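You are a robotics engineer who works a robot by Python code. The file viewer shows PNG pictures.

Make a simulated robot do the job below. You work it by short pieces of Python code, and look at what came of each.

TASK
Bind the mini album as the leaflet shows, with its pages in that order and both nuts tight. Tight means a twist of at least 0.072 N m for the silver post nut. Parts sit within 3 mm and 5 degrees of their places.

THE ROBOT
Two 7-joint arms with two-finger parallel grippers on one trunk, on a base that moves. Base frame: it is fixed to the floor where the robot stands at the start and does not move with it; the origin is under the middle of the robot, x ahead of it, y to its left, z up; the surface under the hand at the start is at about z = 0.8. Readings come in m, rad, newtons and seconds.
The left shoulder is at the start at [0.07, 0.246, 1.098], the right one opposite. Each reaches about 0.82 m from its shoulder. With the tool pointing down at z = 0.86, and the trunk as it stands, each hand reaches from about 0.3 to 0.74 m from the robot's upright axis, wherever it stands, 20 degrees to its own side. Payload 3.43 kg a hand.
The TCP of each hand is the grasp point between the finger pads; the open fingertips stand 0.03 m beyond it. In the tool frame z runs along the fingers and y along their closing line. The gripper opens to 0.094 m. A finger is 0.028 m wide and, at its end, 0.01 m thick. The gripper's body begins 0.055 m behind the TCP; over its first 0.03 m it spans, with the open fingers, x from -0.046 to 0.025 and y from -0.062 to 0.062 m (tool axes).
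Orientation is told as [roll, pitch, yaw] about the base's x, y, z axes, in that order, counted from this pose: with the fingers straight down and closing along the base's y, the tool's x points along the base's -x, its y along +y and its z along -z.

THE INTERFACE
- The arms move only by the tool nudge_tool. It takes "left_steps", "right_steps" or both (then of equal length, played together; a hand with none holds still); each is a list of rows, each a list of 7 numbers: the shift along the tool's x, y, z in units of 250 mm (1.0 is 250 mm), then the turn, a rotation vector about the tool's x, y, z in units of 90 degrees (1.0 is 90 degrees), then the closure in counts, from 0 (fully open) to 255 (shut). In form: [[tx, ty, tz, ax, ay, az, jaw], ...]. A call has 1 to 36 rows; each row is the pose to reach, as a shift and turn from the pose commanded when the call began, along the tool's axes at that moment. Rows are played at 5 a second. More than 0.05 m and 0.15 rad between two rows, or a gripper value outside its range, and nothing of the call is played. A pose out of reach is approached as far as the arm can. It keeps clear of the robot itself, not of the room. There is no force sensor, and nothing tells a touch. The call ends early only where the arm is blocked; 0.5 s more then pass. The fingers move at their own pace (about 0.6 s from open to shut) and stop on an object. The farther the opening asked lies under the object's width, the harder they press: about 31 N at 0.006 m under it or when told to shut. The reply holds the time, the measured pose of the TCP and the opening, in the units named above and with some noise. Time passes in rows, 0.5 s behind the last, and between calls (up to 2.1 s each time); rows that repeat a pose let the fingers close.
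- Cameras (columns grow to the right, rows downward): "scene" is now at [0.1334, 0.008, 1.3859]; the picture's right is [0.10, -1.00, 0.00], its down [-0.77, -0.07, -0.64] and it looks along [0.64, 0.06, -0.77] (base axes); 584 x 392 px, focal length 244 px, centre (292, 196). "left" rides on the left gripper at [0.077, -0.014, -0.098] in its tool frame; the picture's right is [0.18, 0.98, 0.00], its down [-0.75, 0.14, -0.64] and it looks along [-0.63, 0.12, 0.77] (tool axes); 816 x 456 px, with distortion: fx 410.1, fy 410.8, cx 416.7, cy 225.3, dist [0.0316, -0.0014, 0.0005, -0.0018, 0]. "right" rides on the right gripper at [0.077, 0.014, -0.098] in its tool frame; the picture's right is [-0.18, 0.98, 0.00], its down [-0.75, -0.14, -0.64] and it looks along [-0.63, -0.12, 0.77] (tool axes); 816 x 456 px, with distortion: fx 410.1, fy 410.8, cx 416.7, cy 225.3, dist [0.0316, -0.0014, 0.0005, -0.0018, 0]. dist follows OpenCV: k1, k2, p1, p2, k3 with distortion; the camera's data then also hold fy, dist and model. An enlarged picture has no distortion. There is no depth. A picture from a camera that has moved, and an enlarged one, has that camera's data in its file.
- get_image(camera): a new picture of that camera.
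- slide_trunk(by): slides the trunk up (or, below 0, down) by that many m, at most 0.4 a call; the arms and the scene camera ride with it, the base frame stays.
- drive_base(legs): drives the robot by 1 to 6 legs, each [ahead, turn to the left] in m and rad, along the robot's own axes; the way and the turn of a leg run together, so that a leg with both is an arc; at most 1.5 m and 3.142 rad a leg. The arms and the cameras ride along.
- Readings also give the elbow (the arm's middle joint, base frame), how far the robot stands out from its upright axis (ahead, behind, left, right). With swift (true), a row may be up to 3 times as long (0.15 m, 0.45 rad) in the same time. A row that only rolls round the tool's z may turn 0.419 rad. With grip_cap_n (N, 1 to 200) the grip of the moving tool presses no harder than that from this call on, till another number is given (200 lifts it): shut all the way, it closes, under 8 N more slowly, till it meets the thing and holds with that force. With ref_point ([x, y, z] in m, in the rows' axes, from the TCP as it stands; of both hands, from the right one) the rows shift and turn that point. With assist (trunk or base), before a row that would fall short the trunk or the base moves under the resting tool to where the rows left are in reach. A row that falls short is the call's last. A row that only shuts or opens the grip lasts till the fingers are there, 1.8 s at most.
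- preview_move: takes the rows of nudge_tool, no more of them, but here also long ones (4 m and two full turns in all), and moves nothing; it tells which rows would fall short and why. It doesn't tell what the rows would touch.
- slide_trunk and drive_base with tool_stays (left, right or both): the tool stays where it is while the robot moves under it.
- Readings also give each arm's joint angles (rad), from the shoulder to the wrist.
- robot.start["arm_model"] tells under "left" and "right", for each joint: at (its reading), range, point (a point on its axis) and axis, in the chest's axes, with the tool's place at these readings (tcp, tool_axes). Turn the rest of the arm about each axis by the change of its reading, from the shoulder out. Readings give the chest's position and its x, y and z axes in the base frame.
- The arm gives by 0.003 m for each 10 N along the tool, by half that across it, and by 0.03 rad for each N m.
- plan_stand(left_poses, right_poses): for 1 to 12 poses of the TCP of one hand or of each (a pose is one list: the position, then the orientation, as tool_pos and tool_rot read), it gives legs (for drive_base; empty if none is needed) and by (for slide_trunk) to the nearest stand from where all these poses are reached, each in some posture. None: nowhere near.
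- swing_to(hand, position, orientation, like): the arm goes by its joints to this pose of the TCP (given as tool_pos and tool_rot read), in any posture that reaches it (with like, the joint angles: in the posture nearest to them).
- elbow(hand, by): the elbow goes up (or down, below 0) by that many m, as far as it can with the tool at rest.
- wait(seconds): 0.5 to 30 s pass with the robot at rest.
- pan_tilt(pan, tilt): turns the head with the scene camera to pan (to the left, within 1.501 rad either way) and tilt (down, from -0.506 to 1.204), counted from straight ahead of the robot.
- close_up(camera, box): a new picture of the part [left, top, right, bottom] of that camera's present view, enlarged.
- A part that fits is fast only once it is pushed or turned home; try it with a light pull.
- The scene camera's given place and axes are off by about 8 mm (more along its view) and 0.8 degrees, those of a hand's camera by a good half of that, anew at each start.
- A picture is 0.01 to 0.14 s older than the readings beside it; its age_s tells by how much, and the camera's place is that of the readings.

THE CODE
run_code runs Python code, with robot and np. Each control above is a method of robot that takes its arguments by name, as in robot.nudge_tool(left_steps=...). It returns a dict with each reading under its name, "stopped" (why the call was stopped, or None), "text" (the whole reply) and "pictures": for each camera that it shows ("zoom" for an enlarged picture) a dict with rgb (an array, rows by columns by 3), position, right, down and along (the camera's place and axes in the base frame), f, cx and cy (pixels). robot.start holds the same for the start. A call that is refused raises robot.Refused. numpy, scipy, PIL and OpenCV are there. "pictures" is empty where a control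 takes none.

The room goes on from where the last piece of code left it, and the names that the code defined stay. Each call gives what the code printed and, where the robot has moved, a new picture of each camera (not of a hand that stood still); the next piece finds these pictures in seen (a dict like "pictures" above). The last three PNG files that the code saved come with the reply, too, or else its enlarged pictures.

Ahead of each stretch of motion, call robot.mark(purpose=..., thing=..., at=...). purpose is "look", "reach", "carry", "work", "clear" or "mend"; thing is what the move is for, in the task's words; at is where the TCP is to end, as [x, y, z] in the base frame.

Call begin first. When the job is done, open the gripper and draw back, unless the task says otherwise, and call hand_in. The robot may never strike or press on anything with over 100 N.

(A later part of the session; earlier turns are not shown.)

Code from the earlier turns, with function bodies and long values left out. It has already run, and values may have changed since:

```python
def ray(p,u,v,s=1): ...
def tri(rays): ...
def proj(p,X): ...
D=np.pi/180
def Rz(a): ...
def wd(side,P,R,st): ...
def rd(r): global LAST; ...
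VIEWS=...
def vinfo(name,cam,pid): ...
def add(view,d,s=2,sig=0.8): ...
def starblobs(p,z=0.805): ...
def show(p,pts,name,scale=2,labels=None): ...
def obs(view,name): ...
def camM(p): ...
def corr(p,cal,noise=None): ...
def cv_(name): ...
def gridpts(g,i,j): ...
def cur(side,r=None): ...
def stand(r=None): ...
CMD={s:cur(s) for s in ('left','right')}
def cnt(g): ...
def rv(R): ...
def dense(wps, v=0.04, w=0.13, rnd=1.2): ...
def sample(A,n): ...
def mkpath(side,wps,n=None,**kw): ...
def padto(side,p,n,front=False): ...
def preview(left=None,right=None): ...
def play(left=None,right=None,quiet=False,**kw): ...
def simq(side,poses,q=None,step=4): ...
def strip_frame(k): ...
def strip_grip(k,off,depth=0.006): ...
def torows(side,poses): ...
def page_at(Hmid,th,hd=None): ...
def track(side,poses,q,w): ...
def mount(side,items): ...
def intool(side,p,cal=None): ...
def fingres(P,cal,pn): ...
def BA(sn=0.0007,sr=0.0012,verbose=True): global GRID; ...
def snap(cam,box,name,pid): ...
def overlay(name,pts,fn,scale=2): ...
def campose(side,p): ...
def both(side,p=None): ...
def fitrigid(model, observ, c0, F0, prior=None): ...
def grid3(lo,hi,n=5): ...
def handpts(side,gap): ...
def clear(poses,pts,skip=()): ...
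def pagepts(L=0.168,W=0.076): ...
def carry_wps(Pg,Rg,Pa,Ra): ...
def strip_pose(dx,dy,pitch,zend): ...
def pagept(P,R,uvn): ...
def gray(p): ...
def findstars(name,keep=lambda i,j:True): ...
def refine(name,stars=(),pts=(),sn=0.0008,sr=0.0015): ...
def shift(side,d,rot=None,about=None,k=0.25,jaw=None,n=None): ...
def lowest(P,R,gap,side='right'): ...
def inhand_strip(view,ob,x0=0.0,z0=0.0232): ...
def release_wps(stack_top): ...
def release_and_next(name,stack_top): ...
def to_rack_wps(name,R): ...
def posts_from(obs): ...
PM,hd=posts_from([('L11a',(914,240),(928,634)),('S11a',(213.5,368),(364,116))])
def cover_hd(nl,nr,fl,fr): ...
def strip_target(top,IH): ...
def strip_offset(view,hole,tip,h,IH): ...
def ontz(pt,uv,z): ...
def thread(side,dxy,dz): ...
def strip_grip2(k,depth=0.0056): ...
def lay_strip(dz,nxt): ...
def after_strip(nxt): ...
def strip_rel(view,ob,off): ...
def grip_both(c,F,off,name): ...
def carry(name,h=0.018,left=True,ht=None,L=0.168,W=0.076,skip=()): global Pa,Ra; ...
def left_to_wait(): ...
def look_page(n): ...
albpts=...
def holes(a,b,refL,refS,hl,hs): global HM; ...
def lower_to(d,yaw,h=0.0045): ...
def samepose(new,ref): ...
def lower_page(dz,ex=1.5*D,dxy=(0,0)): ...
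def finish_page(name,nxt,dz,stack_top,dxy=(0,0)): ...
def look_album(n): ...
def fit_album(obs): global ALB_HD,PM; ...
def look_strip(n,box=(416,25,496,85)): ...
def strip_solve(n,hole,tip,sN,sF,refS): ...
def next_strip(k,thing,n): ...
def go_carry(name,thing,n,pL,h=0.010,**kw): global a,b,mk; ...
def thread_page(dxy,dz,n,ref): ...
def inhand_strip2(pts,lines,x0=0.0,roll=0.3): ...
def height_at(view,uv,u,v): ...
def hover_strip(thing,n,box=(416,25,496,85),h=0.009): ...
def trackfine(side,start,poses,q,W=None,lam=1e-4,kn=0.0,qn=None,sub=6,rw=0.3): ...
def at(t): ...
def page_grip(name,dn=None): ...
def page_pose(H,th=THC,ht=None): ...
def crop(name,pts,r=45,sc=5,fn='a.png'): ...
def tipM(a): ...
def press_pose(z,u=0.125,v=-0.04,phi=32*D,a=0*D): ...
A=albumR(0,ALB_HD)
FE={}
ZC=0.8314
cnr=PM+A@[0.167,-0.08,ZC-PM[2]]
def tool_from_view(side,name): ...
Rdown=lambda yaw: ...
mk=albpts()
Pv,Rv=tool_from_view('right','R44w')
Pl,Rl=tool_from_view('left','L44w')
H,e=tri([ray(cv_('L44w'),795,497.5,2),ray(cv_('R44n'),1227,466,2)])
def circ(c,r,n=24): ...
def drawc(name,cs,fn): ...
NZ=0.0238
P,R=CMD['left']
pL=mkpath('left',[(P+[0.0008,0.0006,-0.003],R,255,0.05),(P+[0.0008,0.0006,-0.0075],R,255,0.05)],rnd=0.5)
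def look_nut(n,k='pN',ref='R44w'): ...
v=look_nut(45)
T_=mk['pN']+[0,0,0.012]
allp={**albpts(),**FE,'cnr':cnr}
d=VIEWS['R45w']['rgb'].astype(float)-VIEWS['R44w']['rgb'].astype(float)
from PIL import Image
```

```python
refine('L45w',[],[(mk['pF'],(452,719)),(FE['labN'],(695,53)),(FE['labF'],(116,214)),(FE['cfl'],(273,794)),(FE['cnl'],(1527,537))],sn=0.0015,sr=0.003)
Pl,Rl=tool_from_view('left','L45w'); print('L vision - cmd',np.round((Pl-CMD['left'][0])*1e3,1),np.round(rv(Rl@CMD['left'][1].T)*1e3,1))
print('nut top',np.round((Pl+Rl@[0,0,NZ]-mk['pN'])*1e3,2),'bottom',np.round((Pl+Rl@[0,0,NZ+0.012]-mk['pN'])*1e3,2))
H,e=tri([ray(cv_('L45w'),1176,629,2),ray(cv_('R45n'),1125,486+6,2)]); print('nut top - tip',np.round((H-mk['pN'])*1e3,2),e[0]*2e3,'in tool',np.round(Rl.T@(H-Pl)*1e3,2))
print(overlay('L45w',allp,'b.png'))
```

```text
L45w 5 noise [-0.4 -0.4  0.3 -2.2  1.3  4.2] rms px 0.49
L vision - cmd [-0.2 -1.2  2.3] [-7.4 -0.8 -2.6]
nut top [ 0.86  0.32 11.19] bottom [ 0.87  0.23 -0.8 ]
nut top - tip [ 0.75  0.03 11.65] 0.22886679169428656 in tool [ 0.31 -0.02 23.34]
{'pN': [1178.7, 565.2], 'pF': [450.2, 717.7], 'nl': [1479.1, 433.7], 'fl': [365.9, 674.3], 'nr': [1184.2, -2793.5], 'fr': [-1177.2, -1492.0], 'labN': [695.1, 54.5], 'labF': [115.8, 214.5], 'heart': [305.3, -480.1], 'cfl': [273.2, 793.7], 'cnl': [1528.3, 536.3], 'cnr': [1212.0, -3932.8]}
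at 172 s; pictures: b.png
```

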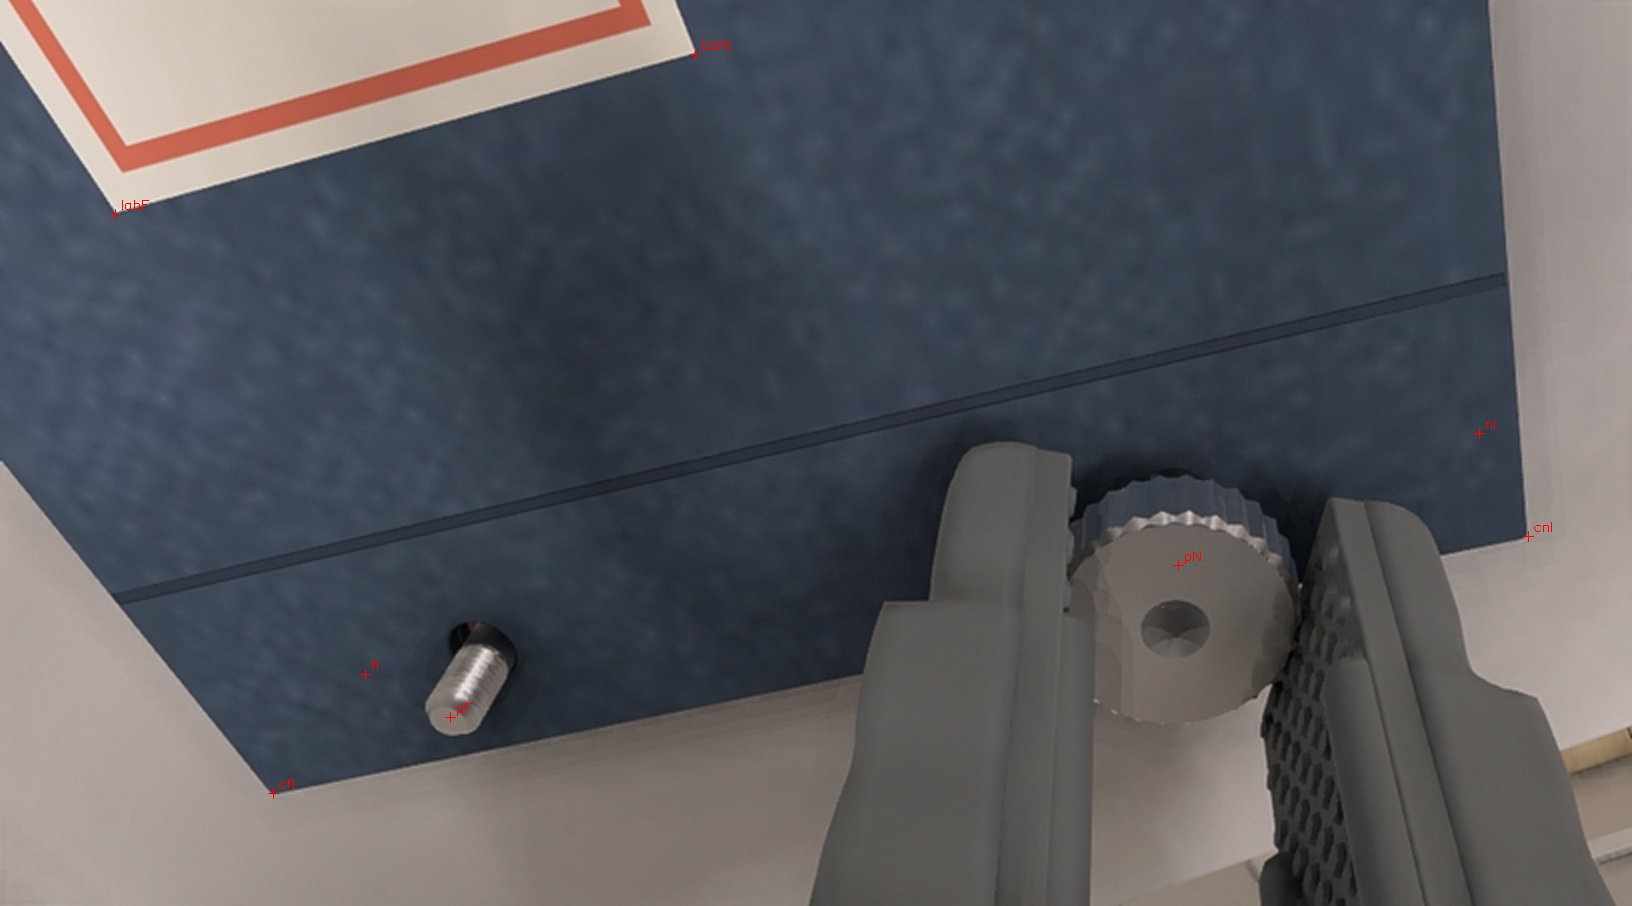

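```python
YAW=65*D
def roll(P,y0,y1,j,step=0.40,ease=True):
    T=abs(y1-y0); 
    if ease:
        n=int(np.ceil(T/step+1.0)); w=np.ones(n); w[0]=w[-1]=0.5
    else:
        n=int(np.ceil(T/step)); w=np.ones(n)
    s=np.cumsum(w)/w.sum()
    return [(np.array(P),Rdown(y0+(y1-y0)*x),j) for x in s]
P,R=CMD['left']; P1=P+[-0.0008,-0.0001,-0.0003]
pL=[(P+(P1-P)*0.5,Rdown(YAW-0.05),255),(P1,Rdown(YAW-0.17),255)]+roll(P1,YAW-0.17,-180*D,255,step=0.3)
r=preview(left=pL); assert 'every row' in r['text']
robot.mark(purpose='work',thing='silver post nut',at=[float(x) for x in P1])
play(left=pL); YAW=-180*D; both('left')
v=look_nut(46)
drawc(v,[circ(mk['pN']+[0,0,ZC-PM[2]],0.004),circ(T_,0.0033),circ(T_,0.012),circ(mk['pN'],0.008)],'a.png')
snap('left',[170,0,700,330],'L46w','L46'); print(overlay('L46w',allp,'b.png'))
```

```text
preview 17 rows: every row is in reach
left t 176.1 pos [0.7113 0.4658 0.8752] err mm [ 0.9 -0.6 -0.9] rot mrad [ 3.   2.  -2.6] gap 0.0233 q [ 1.77  0.89  0.84  1.44 -1.01 -1.2  -2.54] el [0.4234, 0.5156, 1.2333]
left reading-cmd [ 0.9 -0.6 -0.9] [ 3.   2.  -2.6] cam-cmd [-0.2  0.2 -0.3] [ 2.7  1.6 -2. ]
{'pN': [806.8, 463.9], 'pF': [1036.0, -387.7], 'nl': [674.0, 508.3], 'fl': [951.9, -976.5], 'nr': [1578.2, 657.8], 'fr': [2534.1, -414.7], 'labN': [1287.4, 273.5], 'labF': [1604.2, -333.0], 'heart': [1634.6, 236.1], 'cfl': [1016.7, -1152.7], 'cnl': [668.9, 610.2], 'cnr': [1669.9, 763.9]}
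at 176 s; pictures: scene, left, a.png, b.png
```

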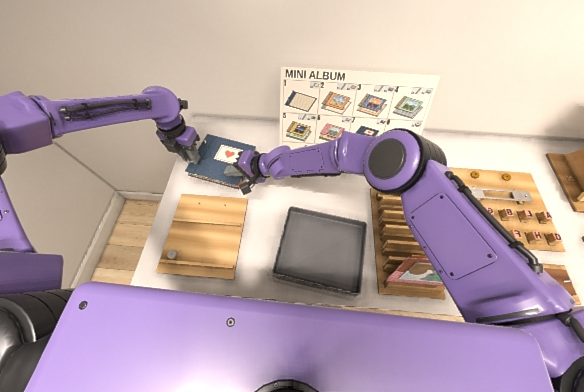

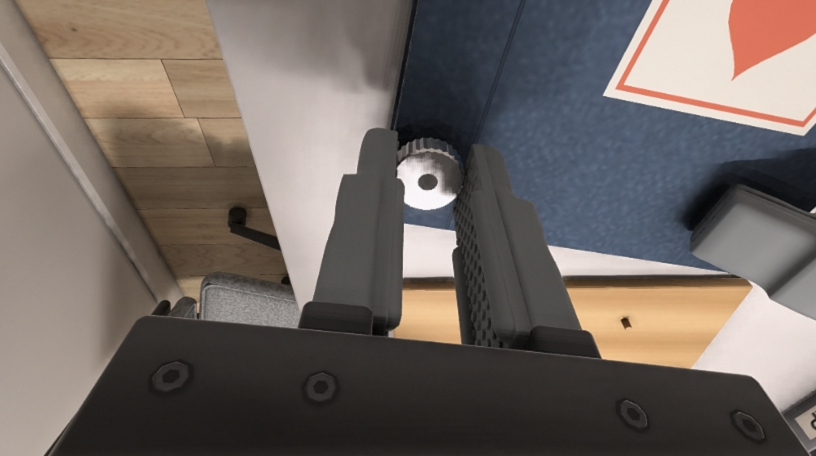

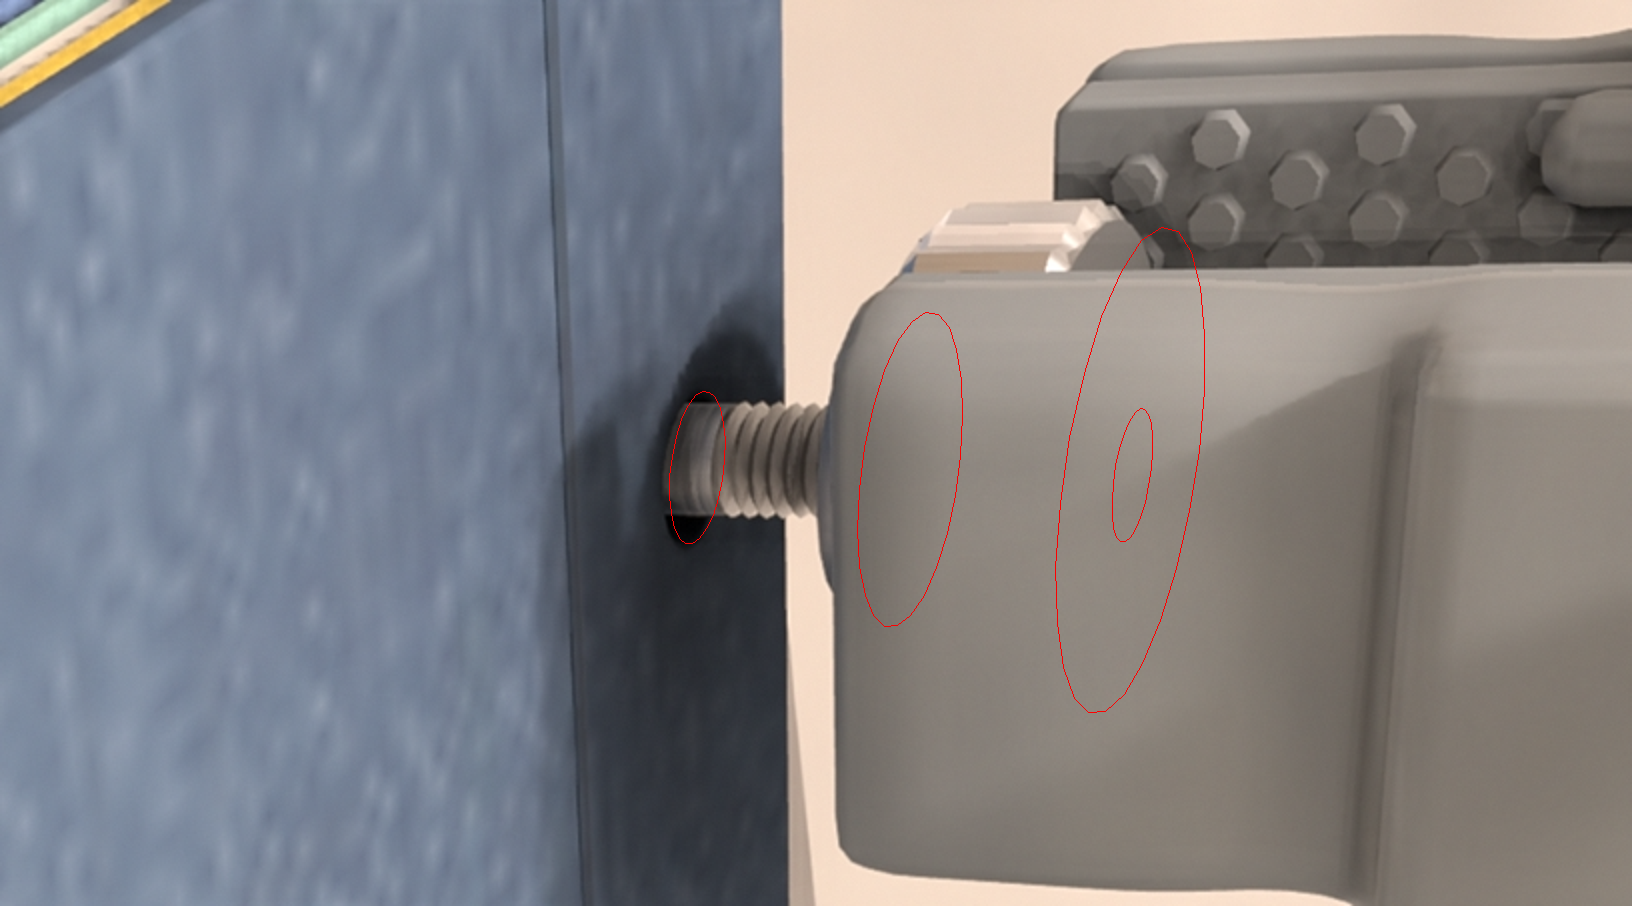

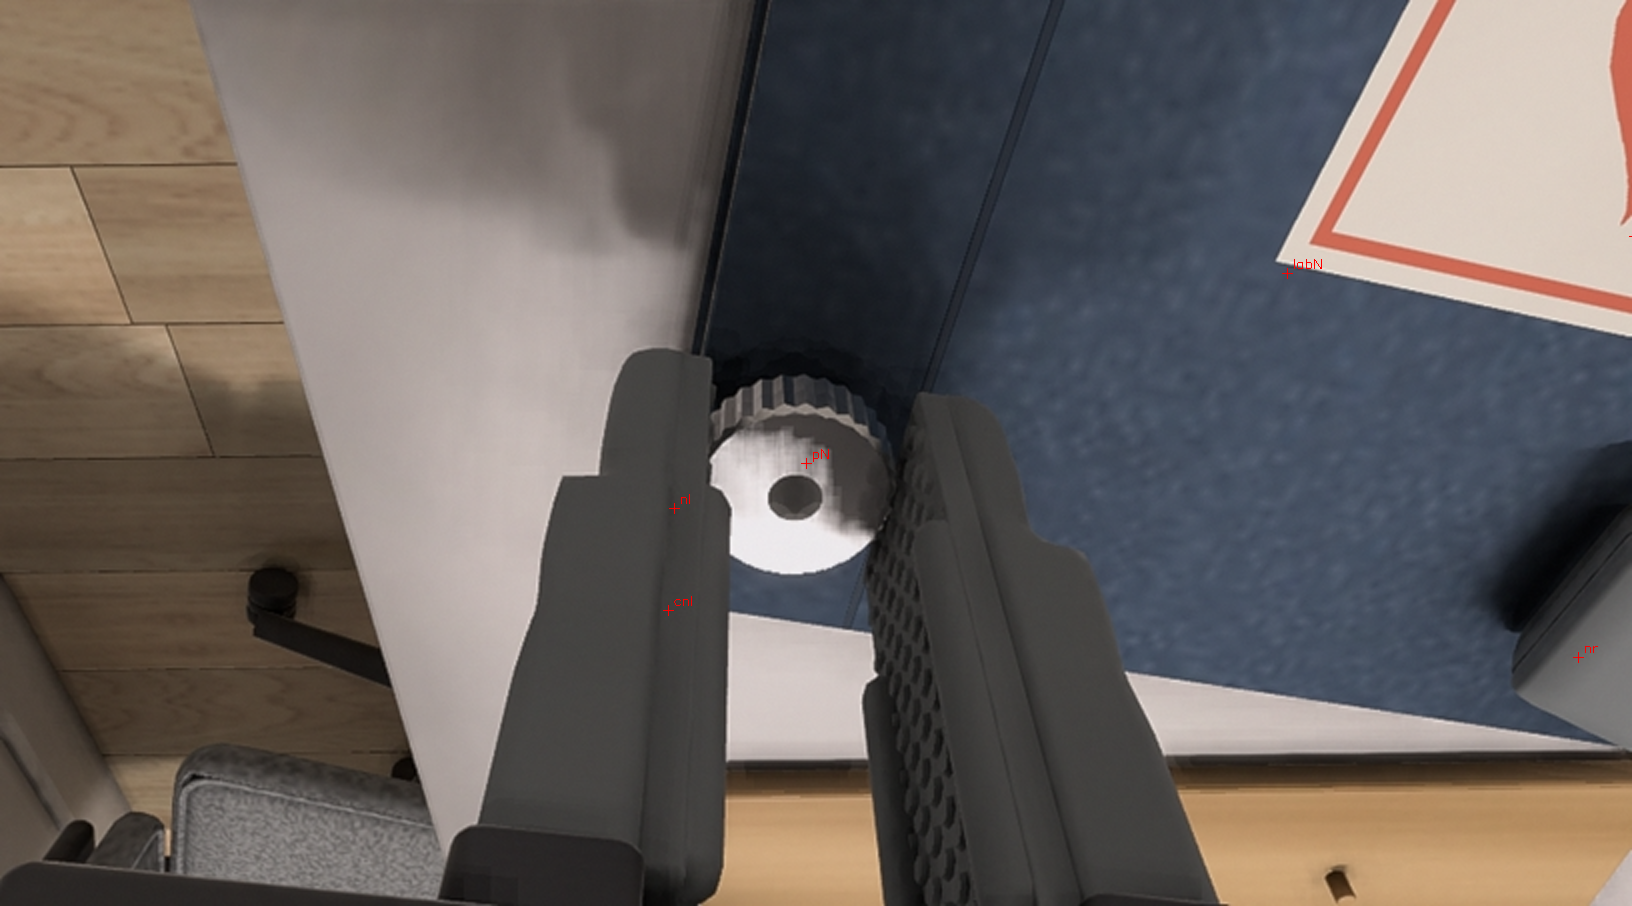

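```python
JO=cnt(0.033); print(JO)
P,R=CMD['left']
pL=[(P,R,JO)]+roll(P,YAW,178*D,JO)
Pr,Rr=CMD['right']; pR=[(Pr,Rr,255)]+[(Pr+[0,0,-0.0012*min(1,(i+1)/4)],Rr,255) for i in range(len(pL)-1)]
r=preview(left=pL,right=pR); assert 'every row' in r['text']
play(left=pL,right=pR); YAW=178*D; both('left'); both('right')
v=look_nut(47)
drawc(v,[circ(mk['pN']+[0,0,ZC-PM[2]],0.004),circ(T_,0.0033),circ(T_,0.012),circ(mk['pN'],0.008)],'a.png')
snap('left',[370,110,490,235],'L47n','L47'); show(VIEWS['L47n'],np.zeros((0,2)),'b.png',2,[])
```

```text
165.4787234042553
preview 18 rows: every row is in reach
left t 180.6 pos [0.7097 0.4677 0.8753] err mm [-0.7  1.3 -0.8] rot mrad [-3.1 -2.9 -1.7] gap 0.0335 q [ 2.04  0.09 -0.24  1.44  0.5  -0.73  2.69] el [0.5223, 0.3496, 1.3182]
right t 180.6 pos [0.7022 0.3217 0.8524] err mm [0.8 0.3 1. ] rot mrad [ 2.1 -3.1 -2.1] gap 0.0 q [ 1.54 -0.31  0.61  1.01 -2.    0.37  2.23] el [0.5924, -0.0679, 1.1813]
left reading-cmd [-0.7  1.3 -0.8] [-3.1 -2.9 -1.7] cam-cmd [ 0.1  0.2 -0.5] [-4.5 -1.9 -2. ]
right reading-cmd [0.8 0.3 1. ] [ 2.1 -3.1 -2.1] cam-cmd [0.3 0.3 2. ] [ 2.  -1.2 -2. ]
at 181 s; pictures: scene, left, a.png, b.png
```

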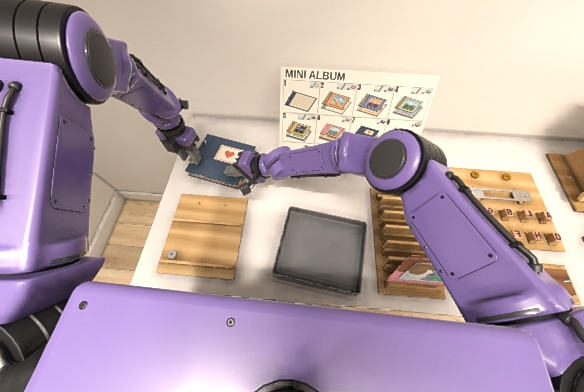

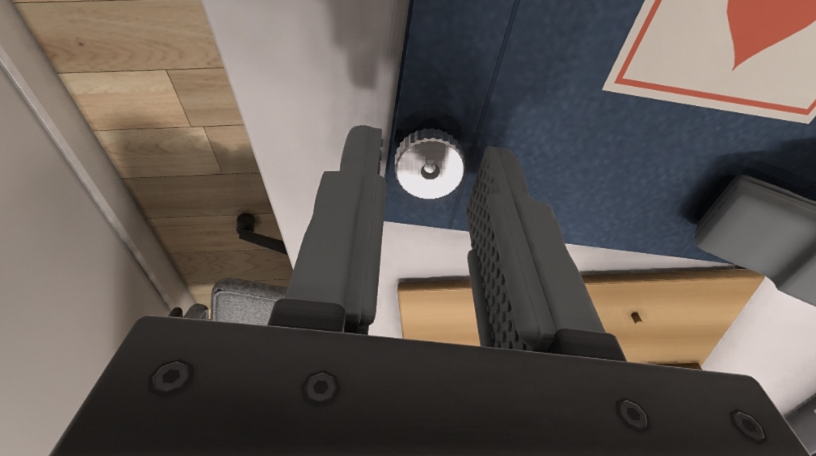

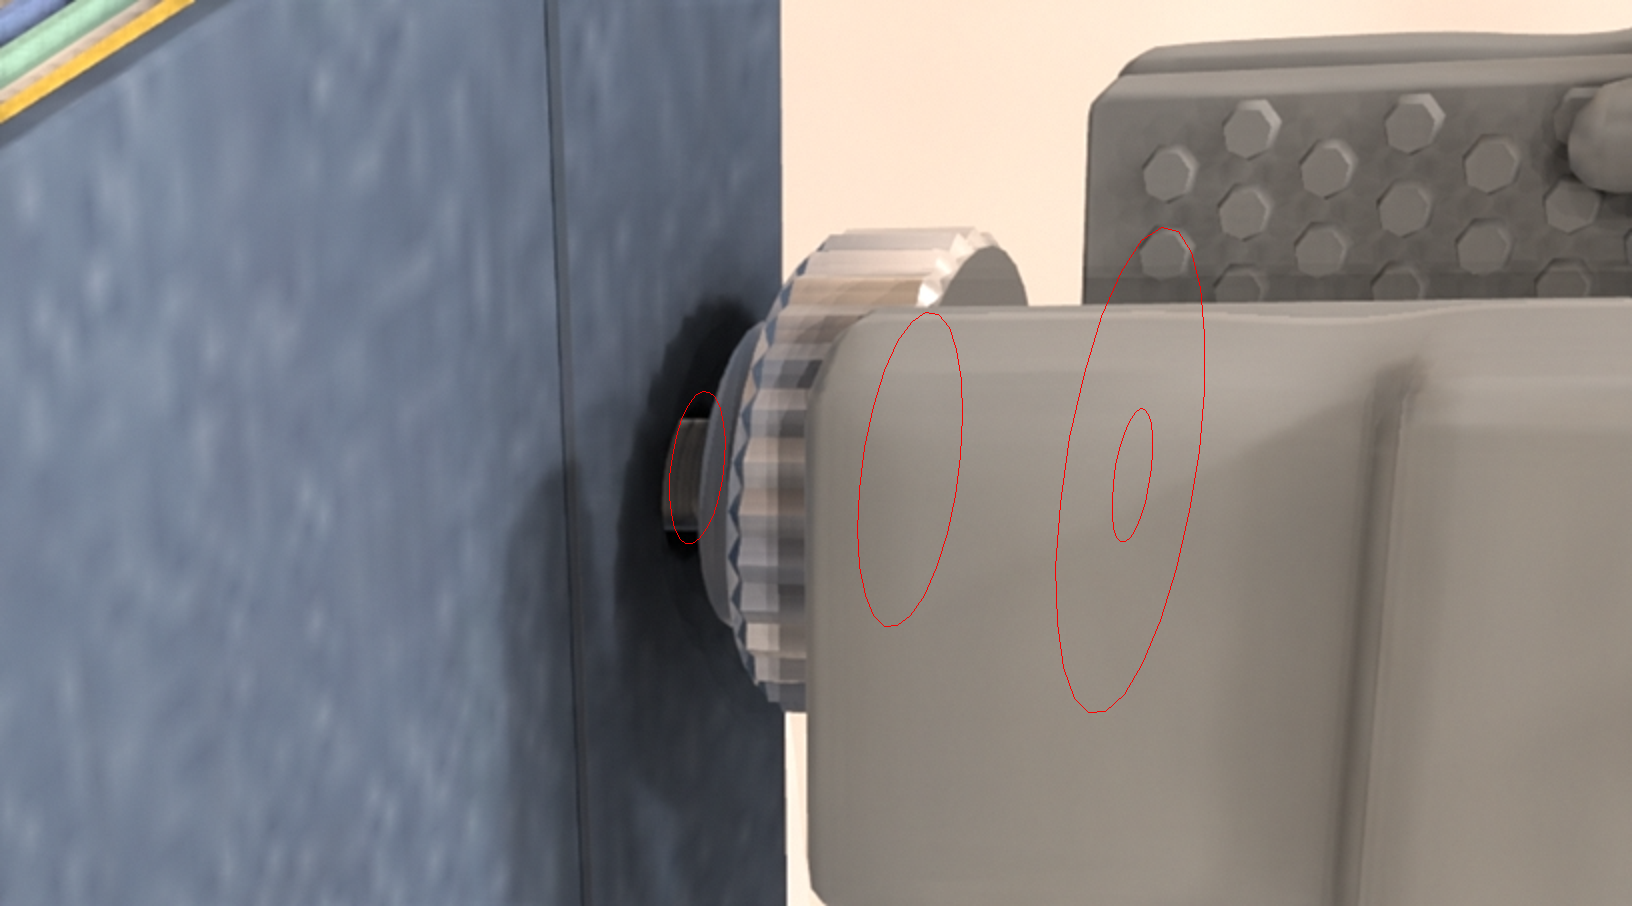

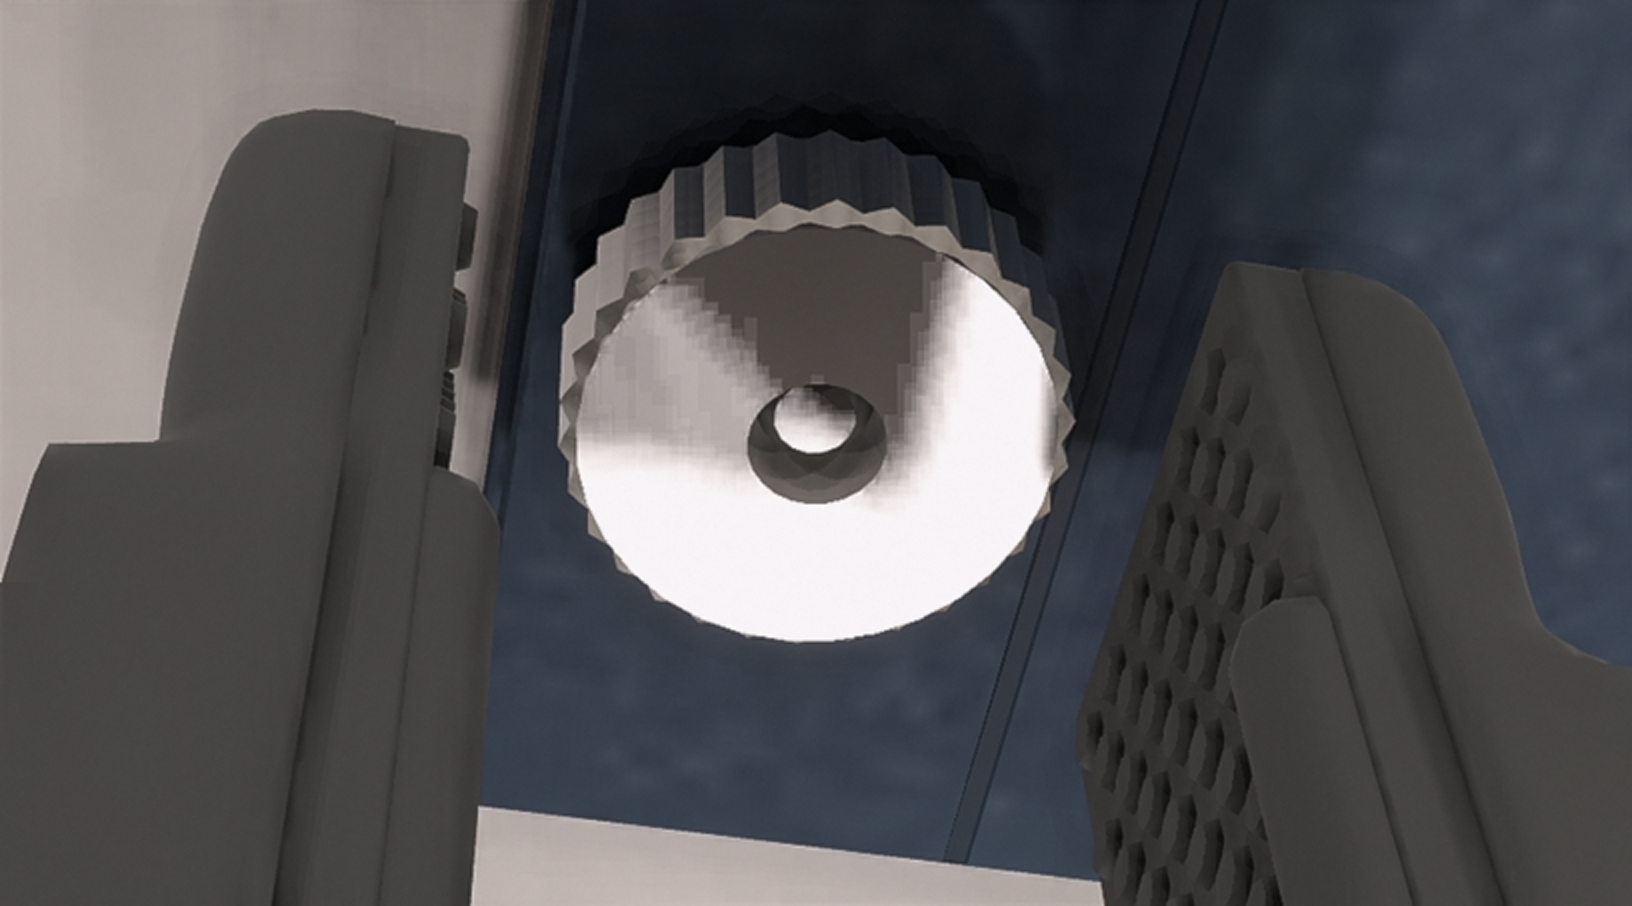

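```python
pt=intool('left',VIEWS['L47n'])
for z in (0.028,0.029,0.030,0.031):
    X=[ontz(pt,uv,z) for uv in [(817,443),(748,445),(887,441),(560,405),(1075,420),(825,226),(805,642),(815,417)]]
    print(z,np.round(X[0]*1e3,2),'hole',np.round(np.linalg.norm(X[1]-X[2])*1e3,2),'top',np.round(np.linalg.norm(X[5]-X[6])*1e3,2))
# right view: collar near edge -> height
def collar_z(view,px,k='pN',r=0.008):
    best=[]
    for dz in np.arange(-0.014,0.008,0.0001):
        uv=proj(cv_(view),circ(mk[k]+[0,0,dz],r,48))*2; best.append((abs(uv[:,0].min()-px),dz))
    return min(best)[1]
print(collar_z('R44n',949),collar_z('R45n',855),collar_z('R46n',817-4),collar_z('R47n',698-3))
```

```text
0.028 [ 1.82  0.72 28.  ] hole 6.61 top 23.16
0.029 [ 1.21  0.88 29.  ] hole 6.67 top 23.36
0.03 [ 0.6   1.04 30.  ] hole 6.72 top 23.55
0.031 [-0.02  1.2  31.  ] hole 6.78 top 23.74
0.004999999999999885 -0.0002000000000000838 -0.00250000000000007 -0.00920000000000003
at 181 s; pictures: none, as the robot has not moved
```

```python
P,R=CMD['left']; P1=P+[0.0003,-0.00025,-0.0083]
P2=P1+[0,0,-0.0012]
pL=mkpath('left',[(P1,R,JO,0.12)],rnd=0.4)+[(P1,R,255),(P2,Rdown(YAW-0.12),255)]+roll(P2,YAW-0.12,-185*D,255,step=0.36)
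r=preview(left=pL); assert 'every row' in r['text']
robot.mark(purpose='work',thing='silver post nut',at=[float(x) for x in P2])
play(left=pL,grip_cap_n=12); YAW=-185*D; both('left')
v=look_nut(48)
drawc(v,[circ(mk['pN']+[0,0,ZC-PM[2]],0.004),circ(mk['pN']+[0,0,-0.0092],0.008),circ(mk['pN']+[0,0,0.0028],0.012)],'a.png')
snap('left',[370,110,490,235],'L48n','L48'); show(VIEWS['L48n'],np.zeros((0,2)),'b.png',2,[])
```

```text
preview 24 rows: every row is in reach
left t 186.7 pos [0.7107 0.4651 0.8653] err mm [-0.  -1.  -1.3] rot mrad [ 1.7 -3.2 -5.3] gap 0.0236 q [ 1.75  0.88  0.84  1.43 -1.02 -1.18 -2.64] el [0.4254, 0.5125, 1.2273]
left reading-cmd [-0.  -1.  -1.3] [ 1.7 -3.2 -5.3] cam-cmd [ 0.5 -0.3 -1. ] [ 1.8 -2.8 -6.5]
at 187 s; pictures: scene, left, a.png, b.png
```

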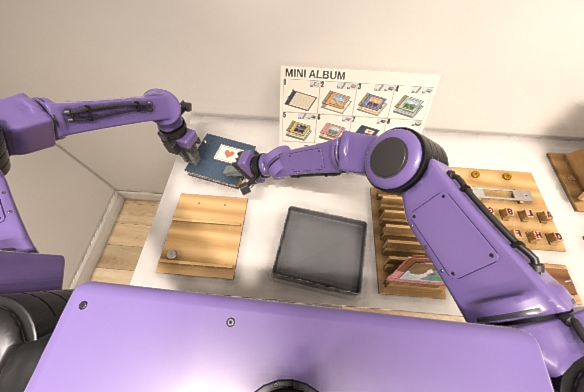

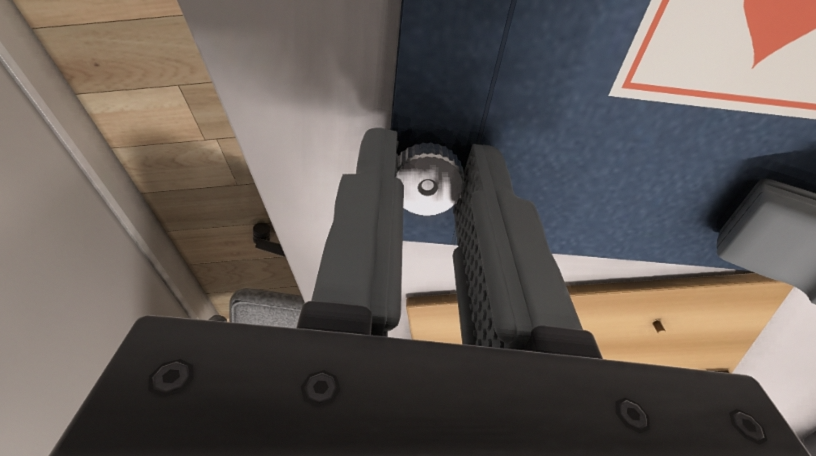

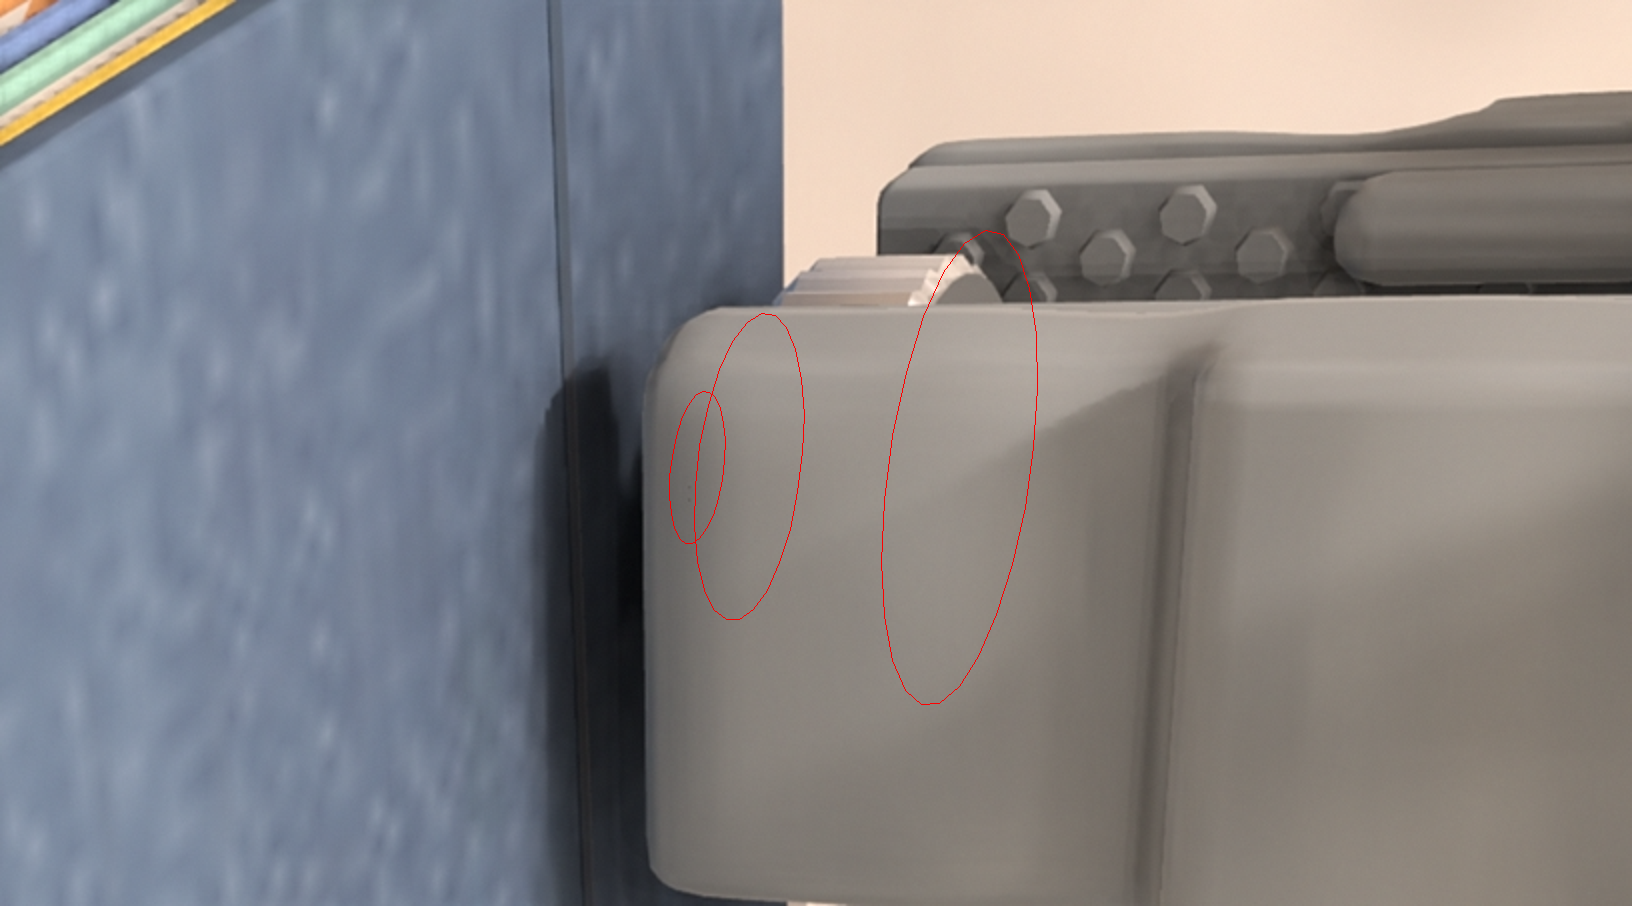

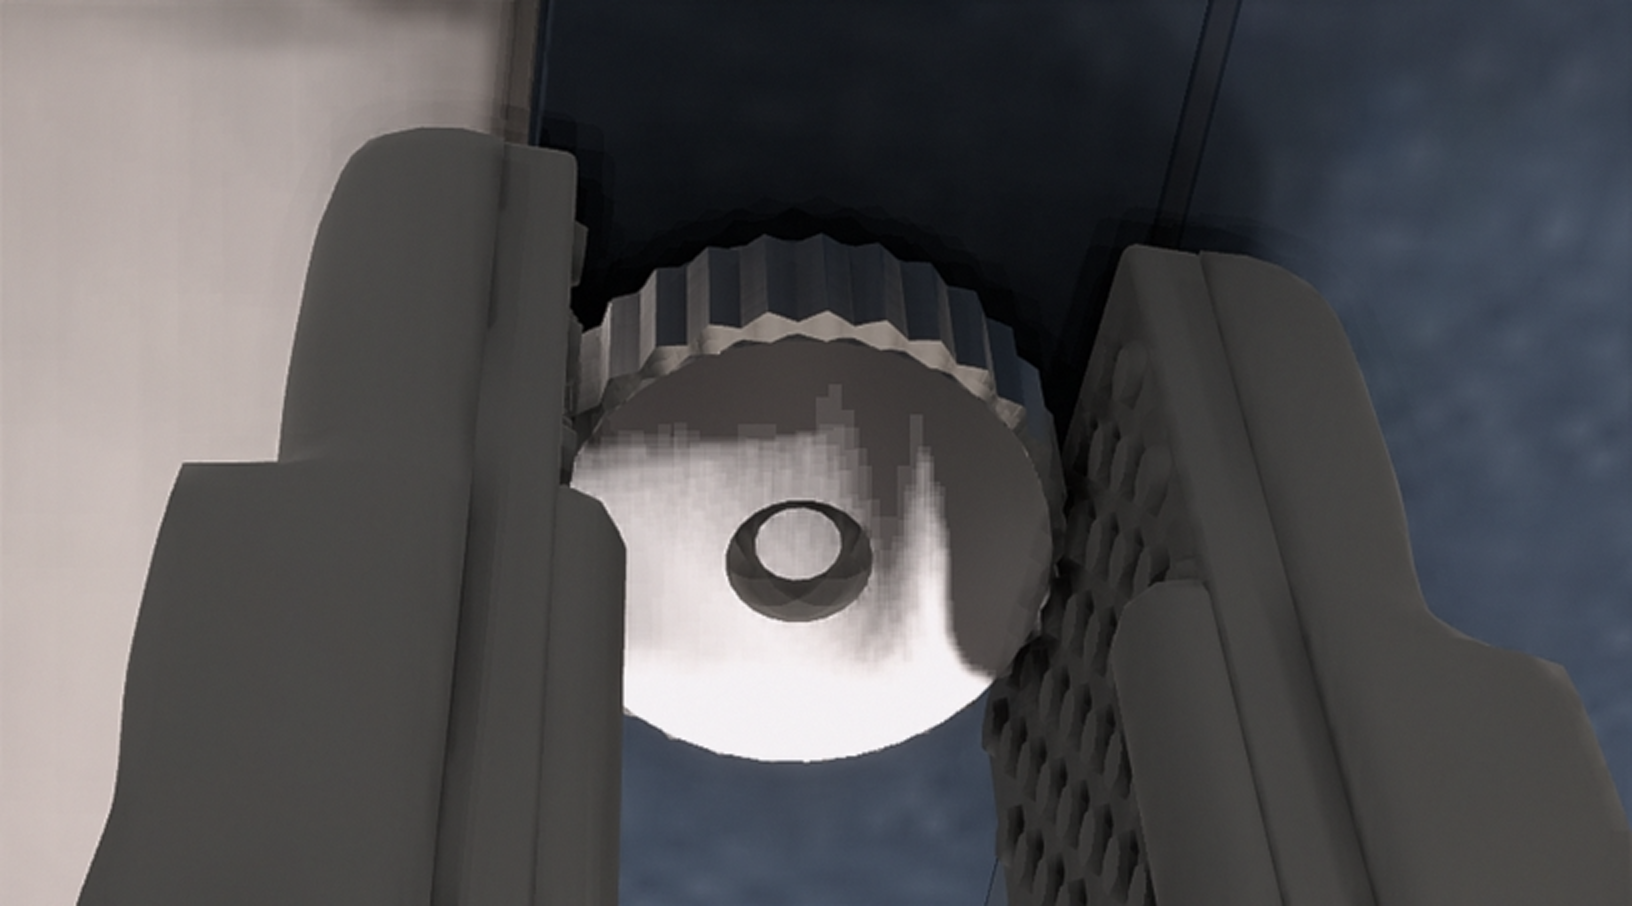

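```python
def yaws(y0,y1,mx=0.405,e=0.14):
    T=abs(y1-y0); n=int(np.ceil((T-2*e)/mx)); w=np.r_[e,np.full(n,(T-2*e)/n),e]; return y0+np.sign(y1-y0)*np.cumsum(w)
def back_rows(P,y0,y1,dxy=(0,0),dz=0):
    P1=P+[dxy[0],dxy[1],-dz]
    return [(P,Rdown(y0),JO)]+[(P1,Rdown(y),JO) for y in yaws(y0,y1)]
def fwd_rows(P,y0,y1,dz,mx=0.405):
    ys=yaws(y0,y1,mx)
    return [(P,Rdown(y0),255)]+[(P+[0,0,-dz*(0.5 if i<len(ys)-1 else 1)],Rdown(y),255) for i,y in enumerate(ys)]
def cycle(ya,yb,dz,cap=12,dxy=(0,0),dz0=0,mx=0.405):
    global YAW
    P,R=CMD['left']; b=back_rows(P,YAW,ya,dxy,dz0); f=fwd_rows(b[-1][0],ya,yb,dz,mx)
    robot.mark(purpose='work',thing='silver post nut',at=[float(x) for x in f[-1][0]])
    if len(b+f)<=36: play(left=b+f,grip_cap_n=cap)
    else: play(left=b,grip_cap_n=cap,quiet=True); play(left=f)
    YAW=yb
def gauge(n,fn='b.png'):
    snap('left',[400,135,456,215],f'L{n}n',f'L{n}'); show(VIEWS[f'L{n}n'],np.zeros((0,2)),fn,2,[])
cycle(176*D,-185*D,0.001); both('left')
v=look_nut(49)
drawc(v,[circ(mk['pN']+[0,0,ZC-PM[2]],0.004),circ(mk['pN']+[0,0,0.0028],0.012)],'a.png'); gauge(49)
```

```text
left t 195.5 pos [0.7102 0.4653 0.8654] err mm [-0.5 -0.8 -0.2] rot mrad [-4.2 -2.6 -2.3] gap 0.0237 q [ 1.74  0.88  0.85  1.42 -1.02 -1.19 -2.64] el [0.4259, 0.5148, 1.2277]
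left reading-cmd [-0.5 -0.8 -0.2] [-4.2 -2.6 -2.3] cam-cmd [0.6 0.1 0.1] [-1.3 -3.  -3.3]
at 196 s; pictures: scene, a.png, b.png
```

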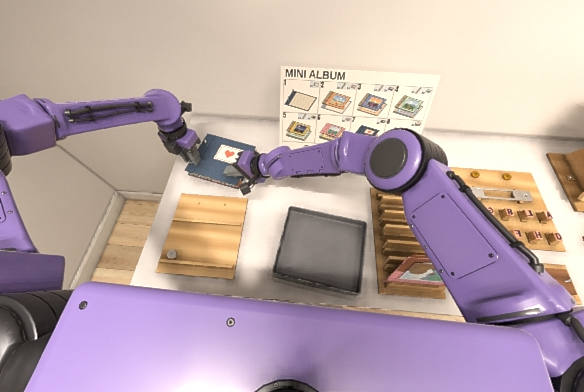

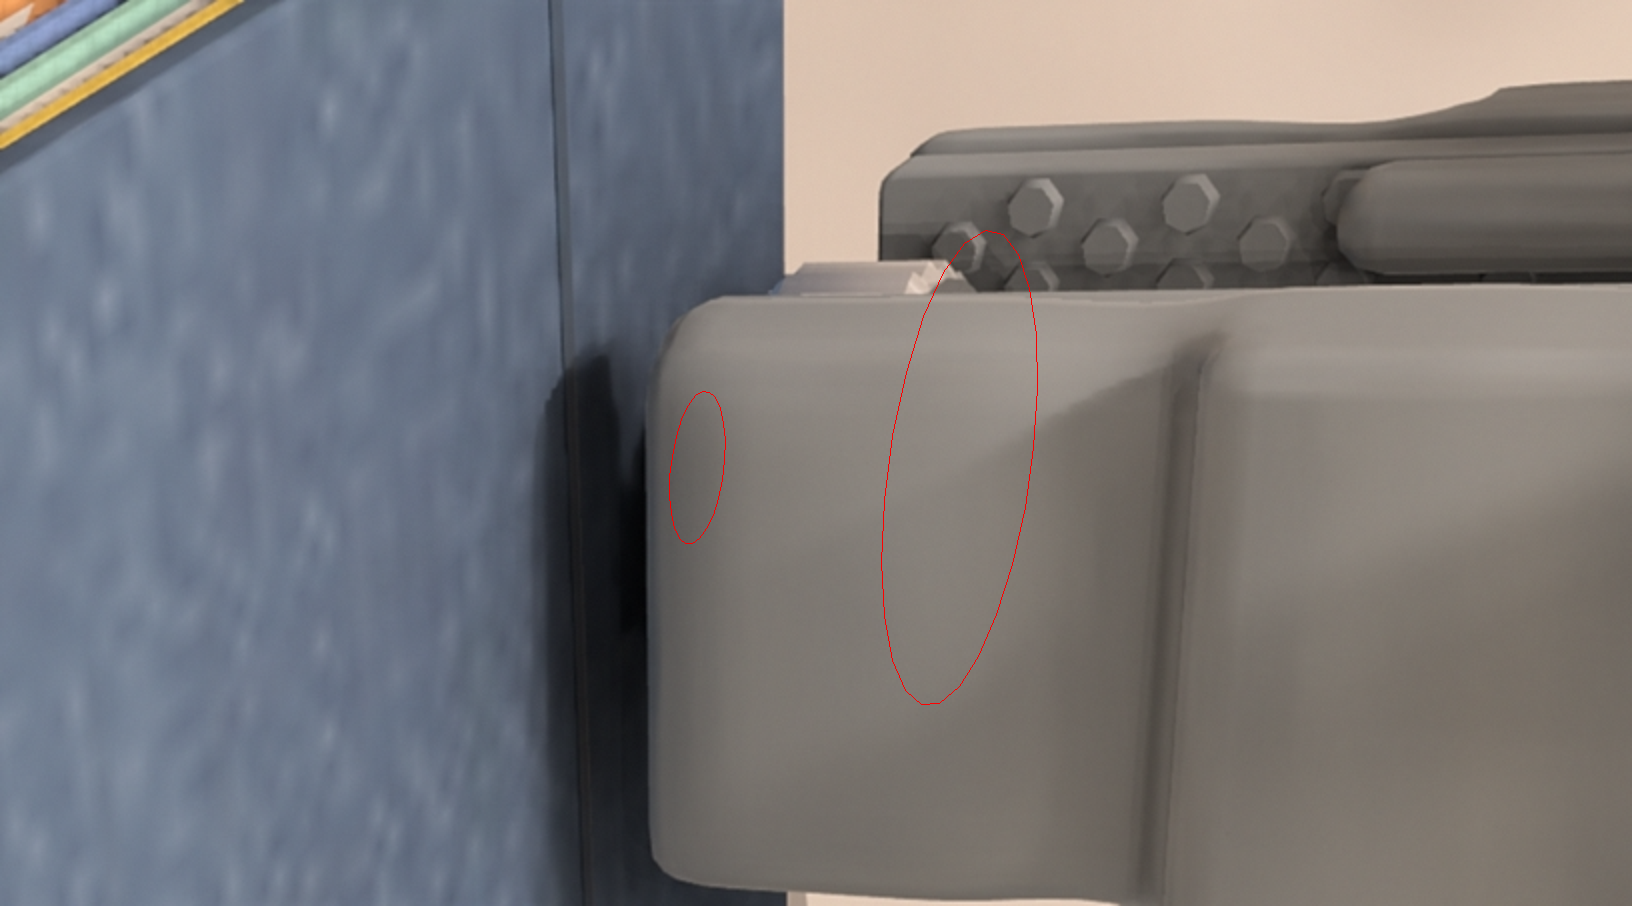

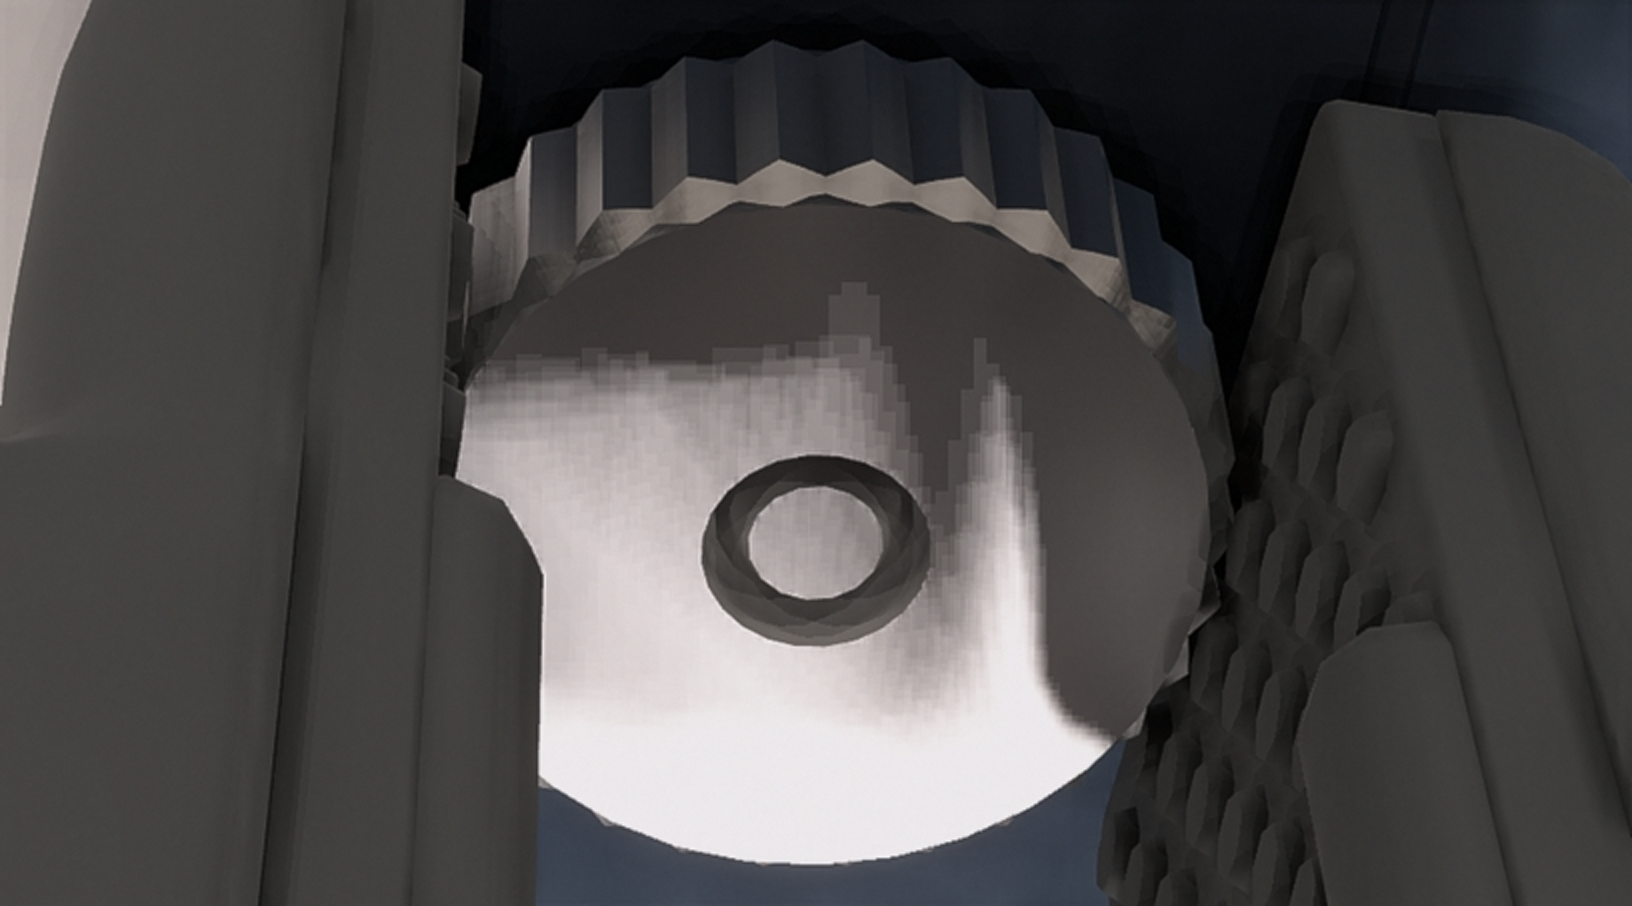

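```python
snap('scene',[178,135,268,195],'S49a','S49')
cycle(176*D,-185*D,0.0006,cap=14); both('left')
v=look_nut(50)
drawc(v,[circ(mk['pN']+[0,0,ZC-PM[2]],0.004),circ(mk['pN']+[0,0,-0.0003],0.012)],'a.png'); gauge(50)
snap('scene',[178,135,268,195],'S50a','S50'); print(overlay('S50a',allp,'c.png'))
```

```text
left t 204.5 pos [0.7111 0.4668 0.8647] err mm [ 0.4  0.7 -0.3] rot mrad [-2.2 -1.8 -1.3] gap 0.0237 q [ 1.71  0.88  0.88  1.41 -1.04 -1.19 -2.64] el [0.4259, 0.5148, 1.2277]
left reading-cmd [ 0.4  0.7 -0.3] [-2.2 -1.8 -1.3] cam-cmd [-0.8  0.4  0.2] [-1.1  0.7 -0.9]
{'pN': [200.3, 341.0], 'pF': [352.5, 86.9], 'nl': [136.8, 537.9], 'fl': [412.8, 69.6], 'nr': [796.0, 718.9], 'fr': [1024.1, 222.8], 'labN': [473.7, 321.2], 'labF': [571.7, 142.3], 'heart': [641.4, 320.4], 'cfl': [385.6, 1.1], 'cnl': [97.7, 479.2], 'cnr': [779.0, 664.7]}
at 205 s; pictures: scene, a.png, b.png, c.png
```

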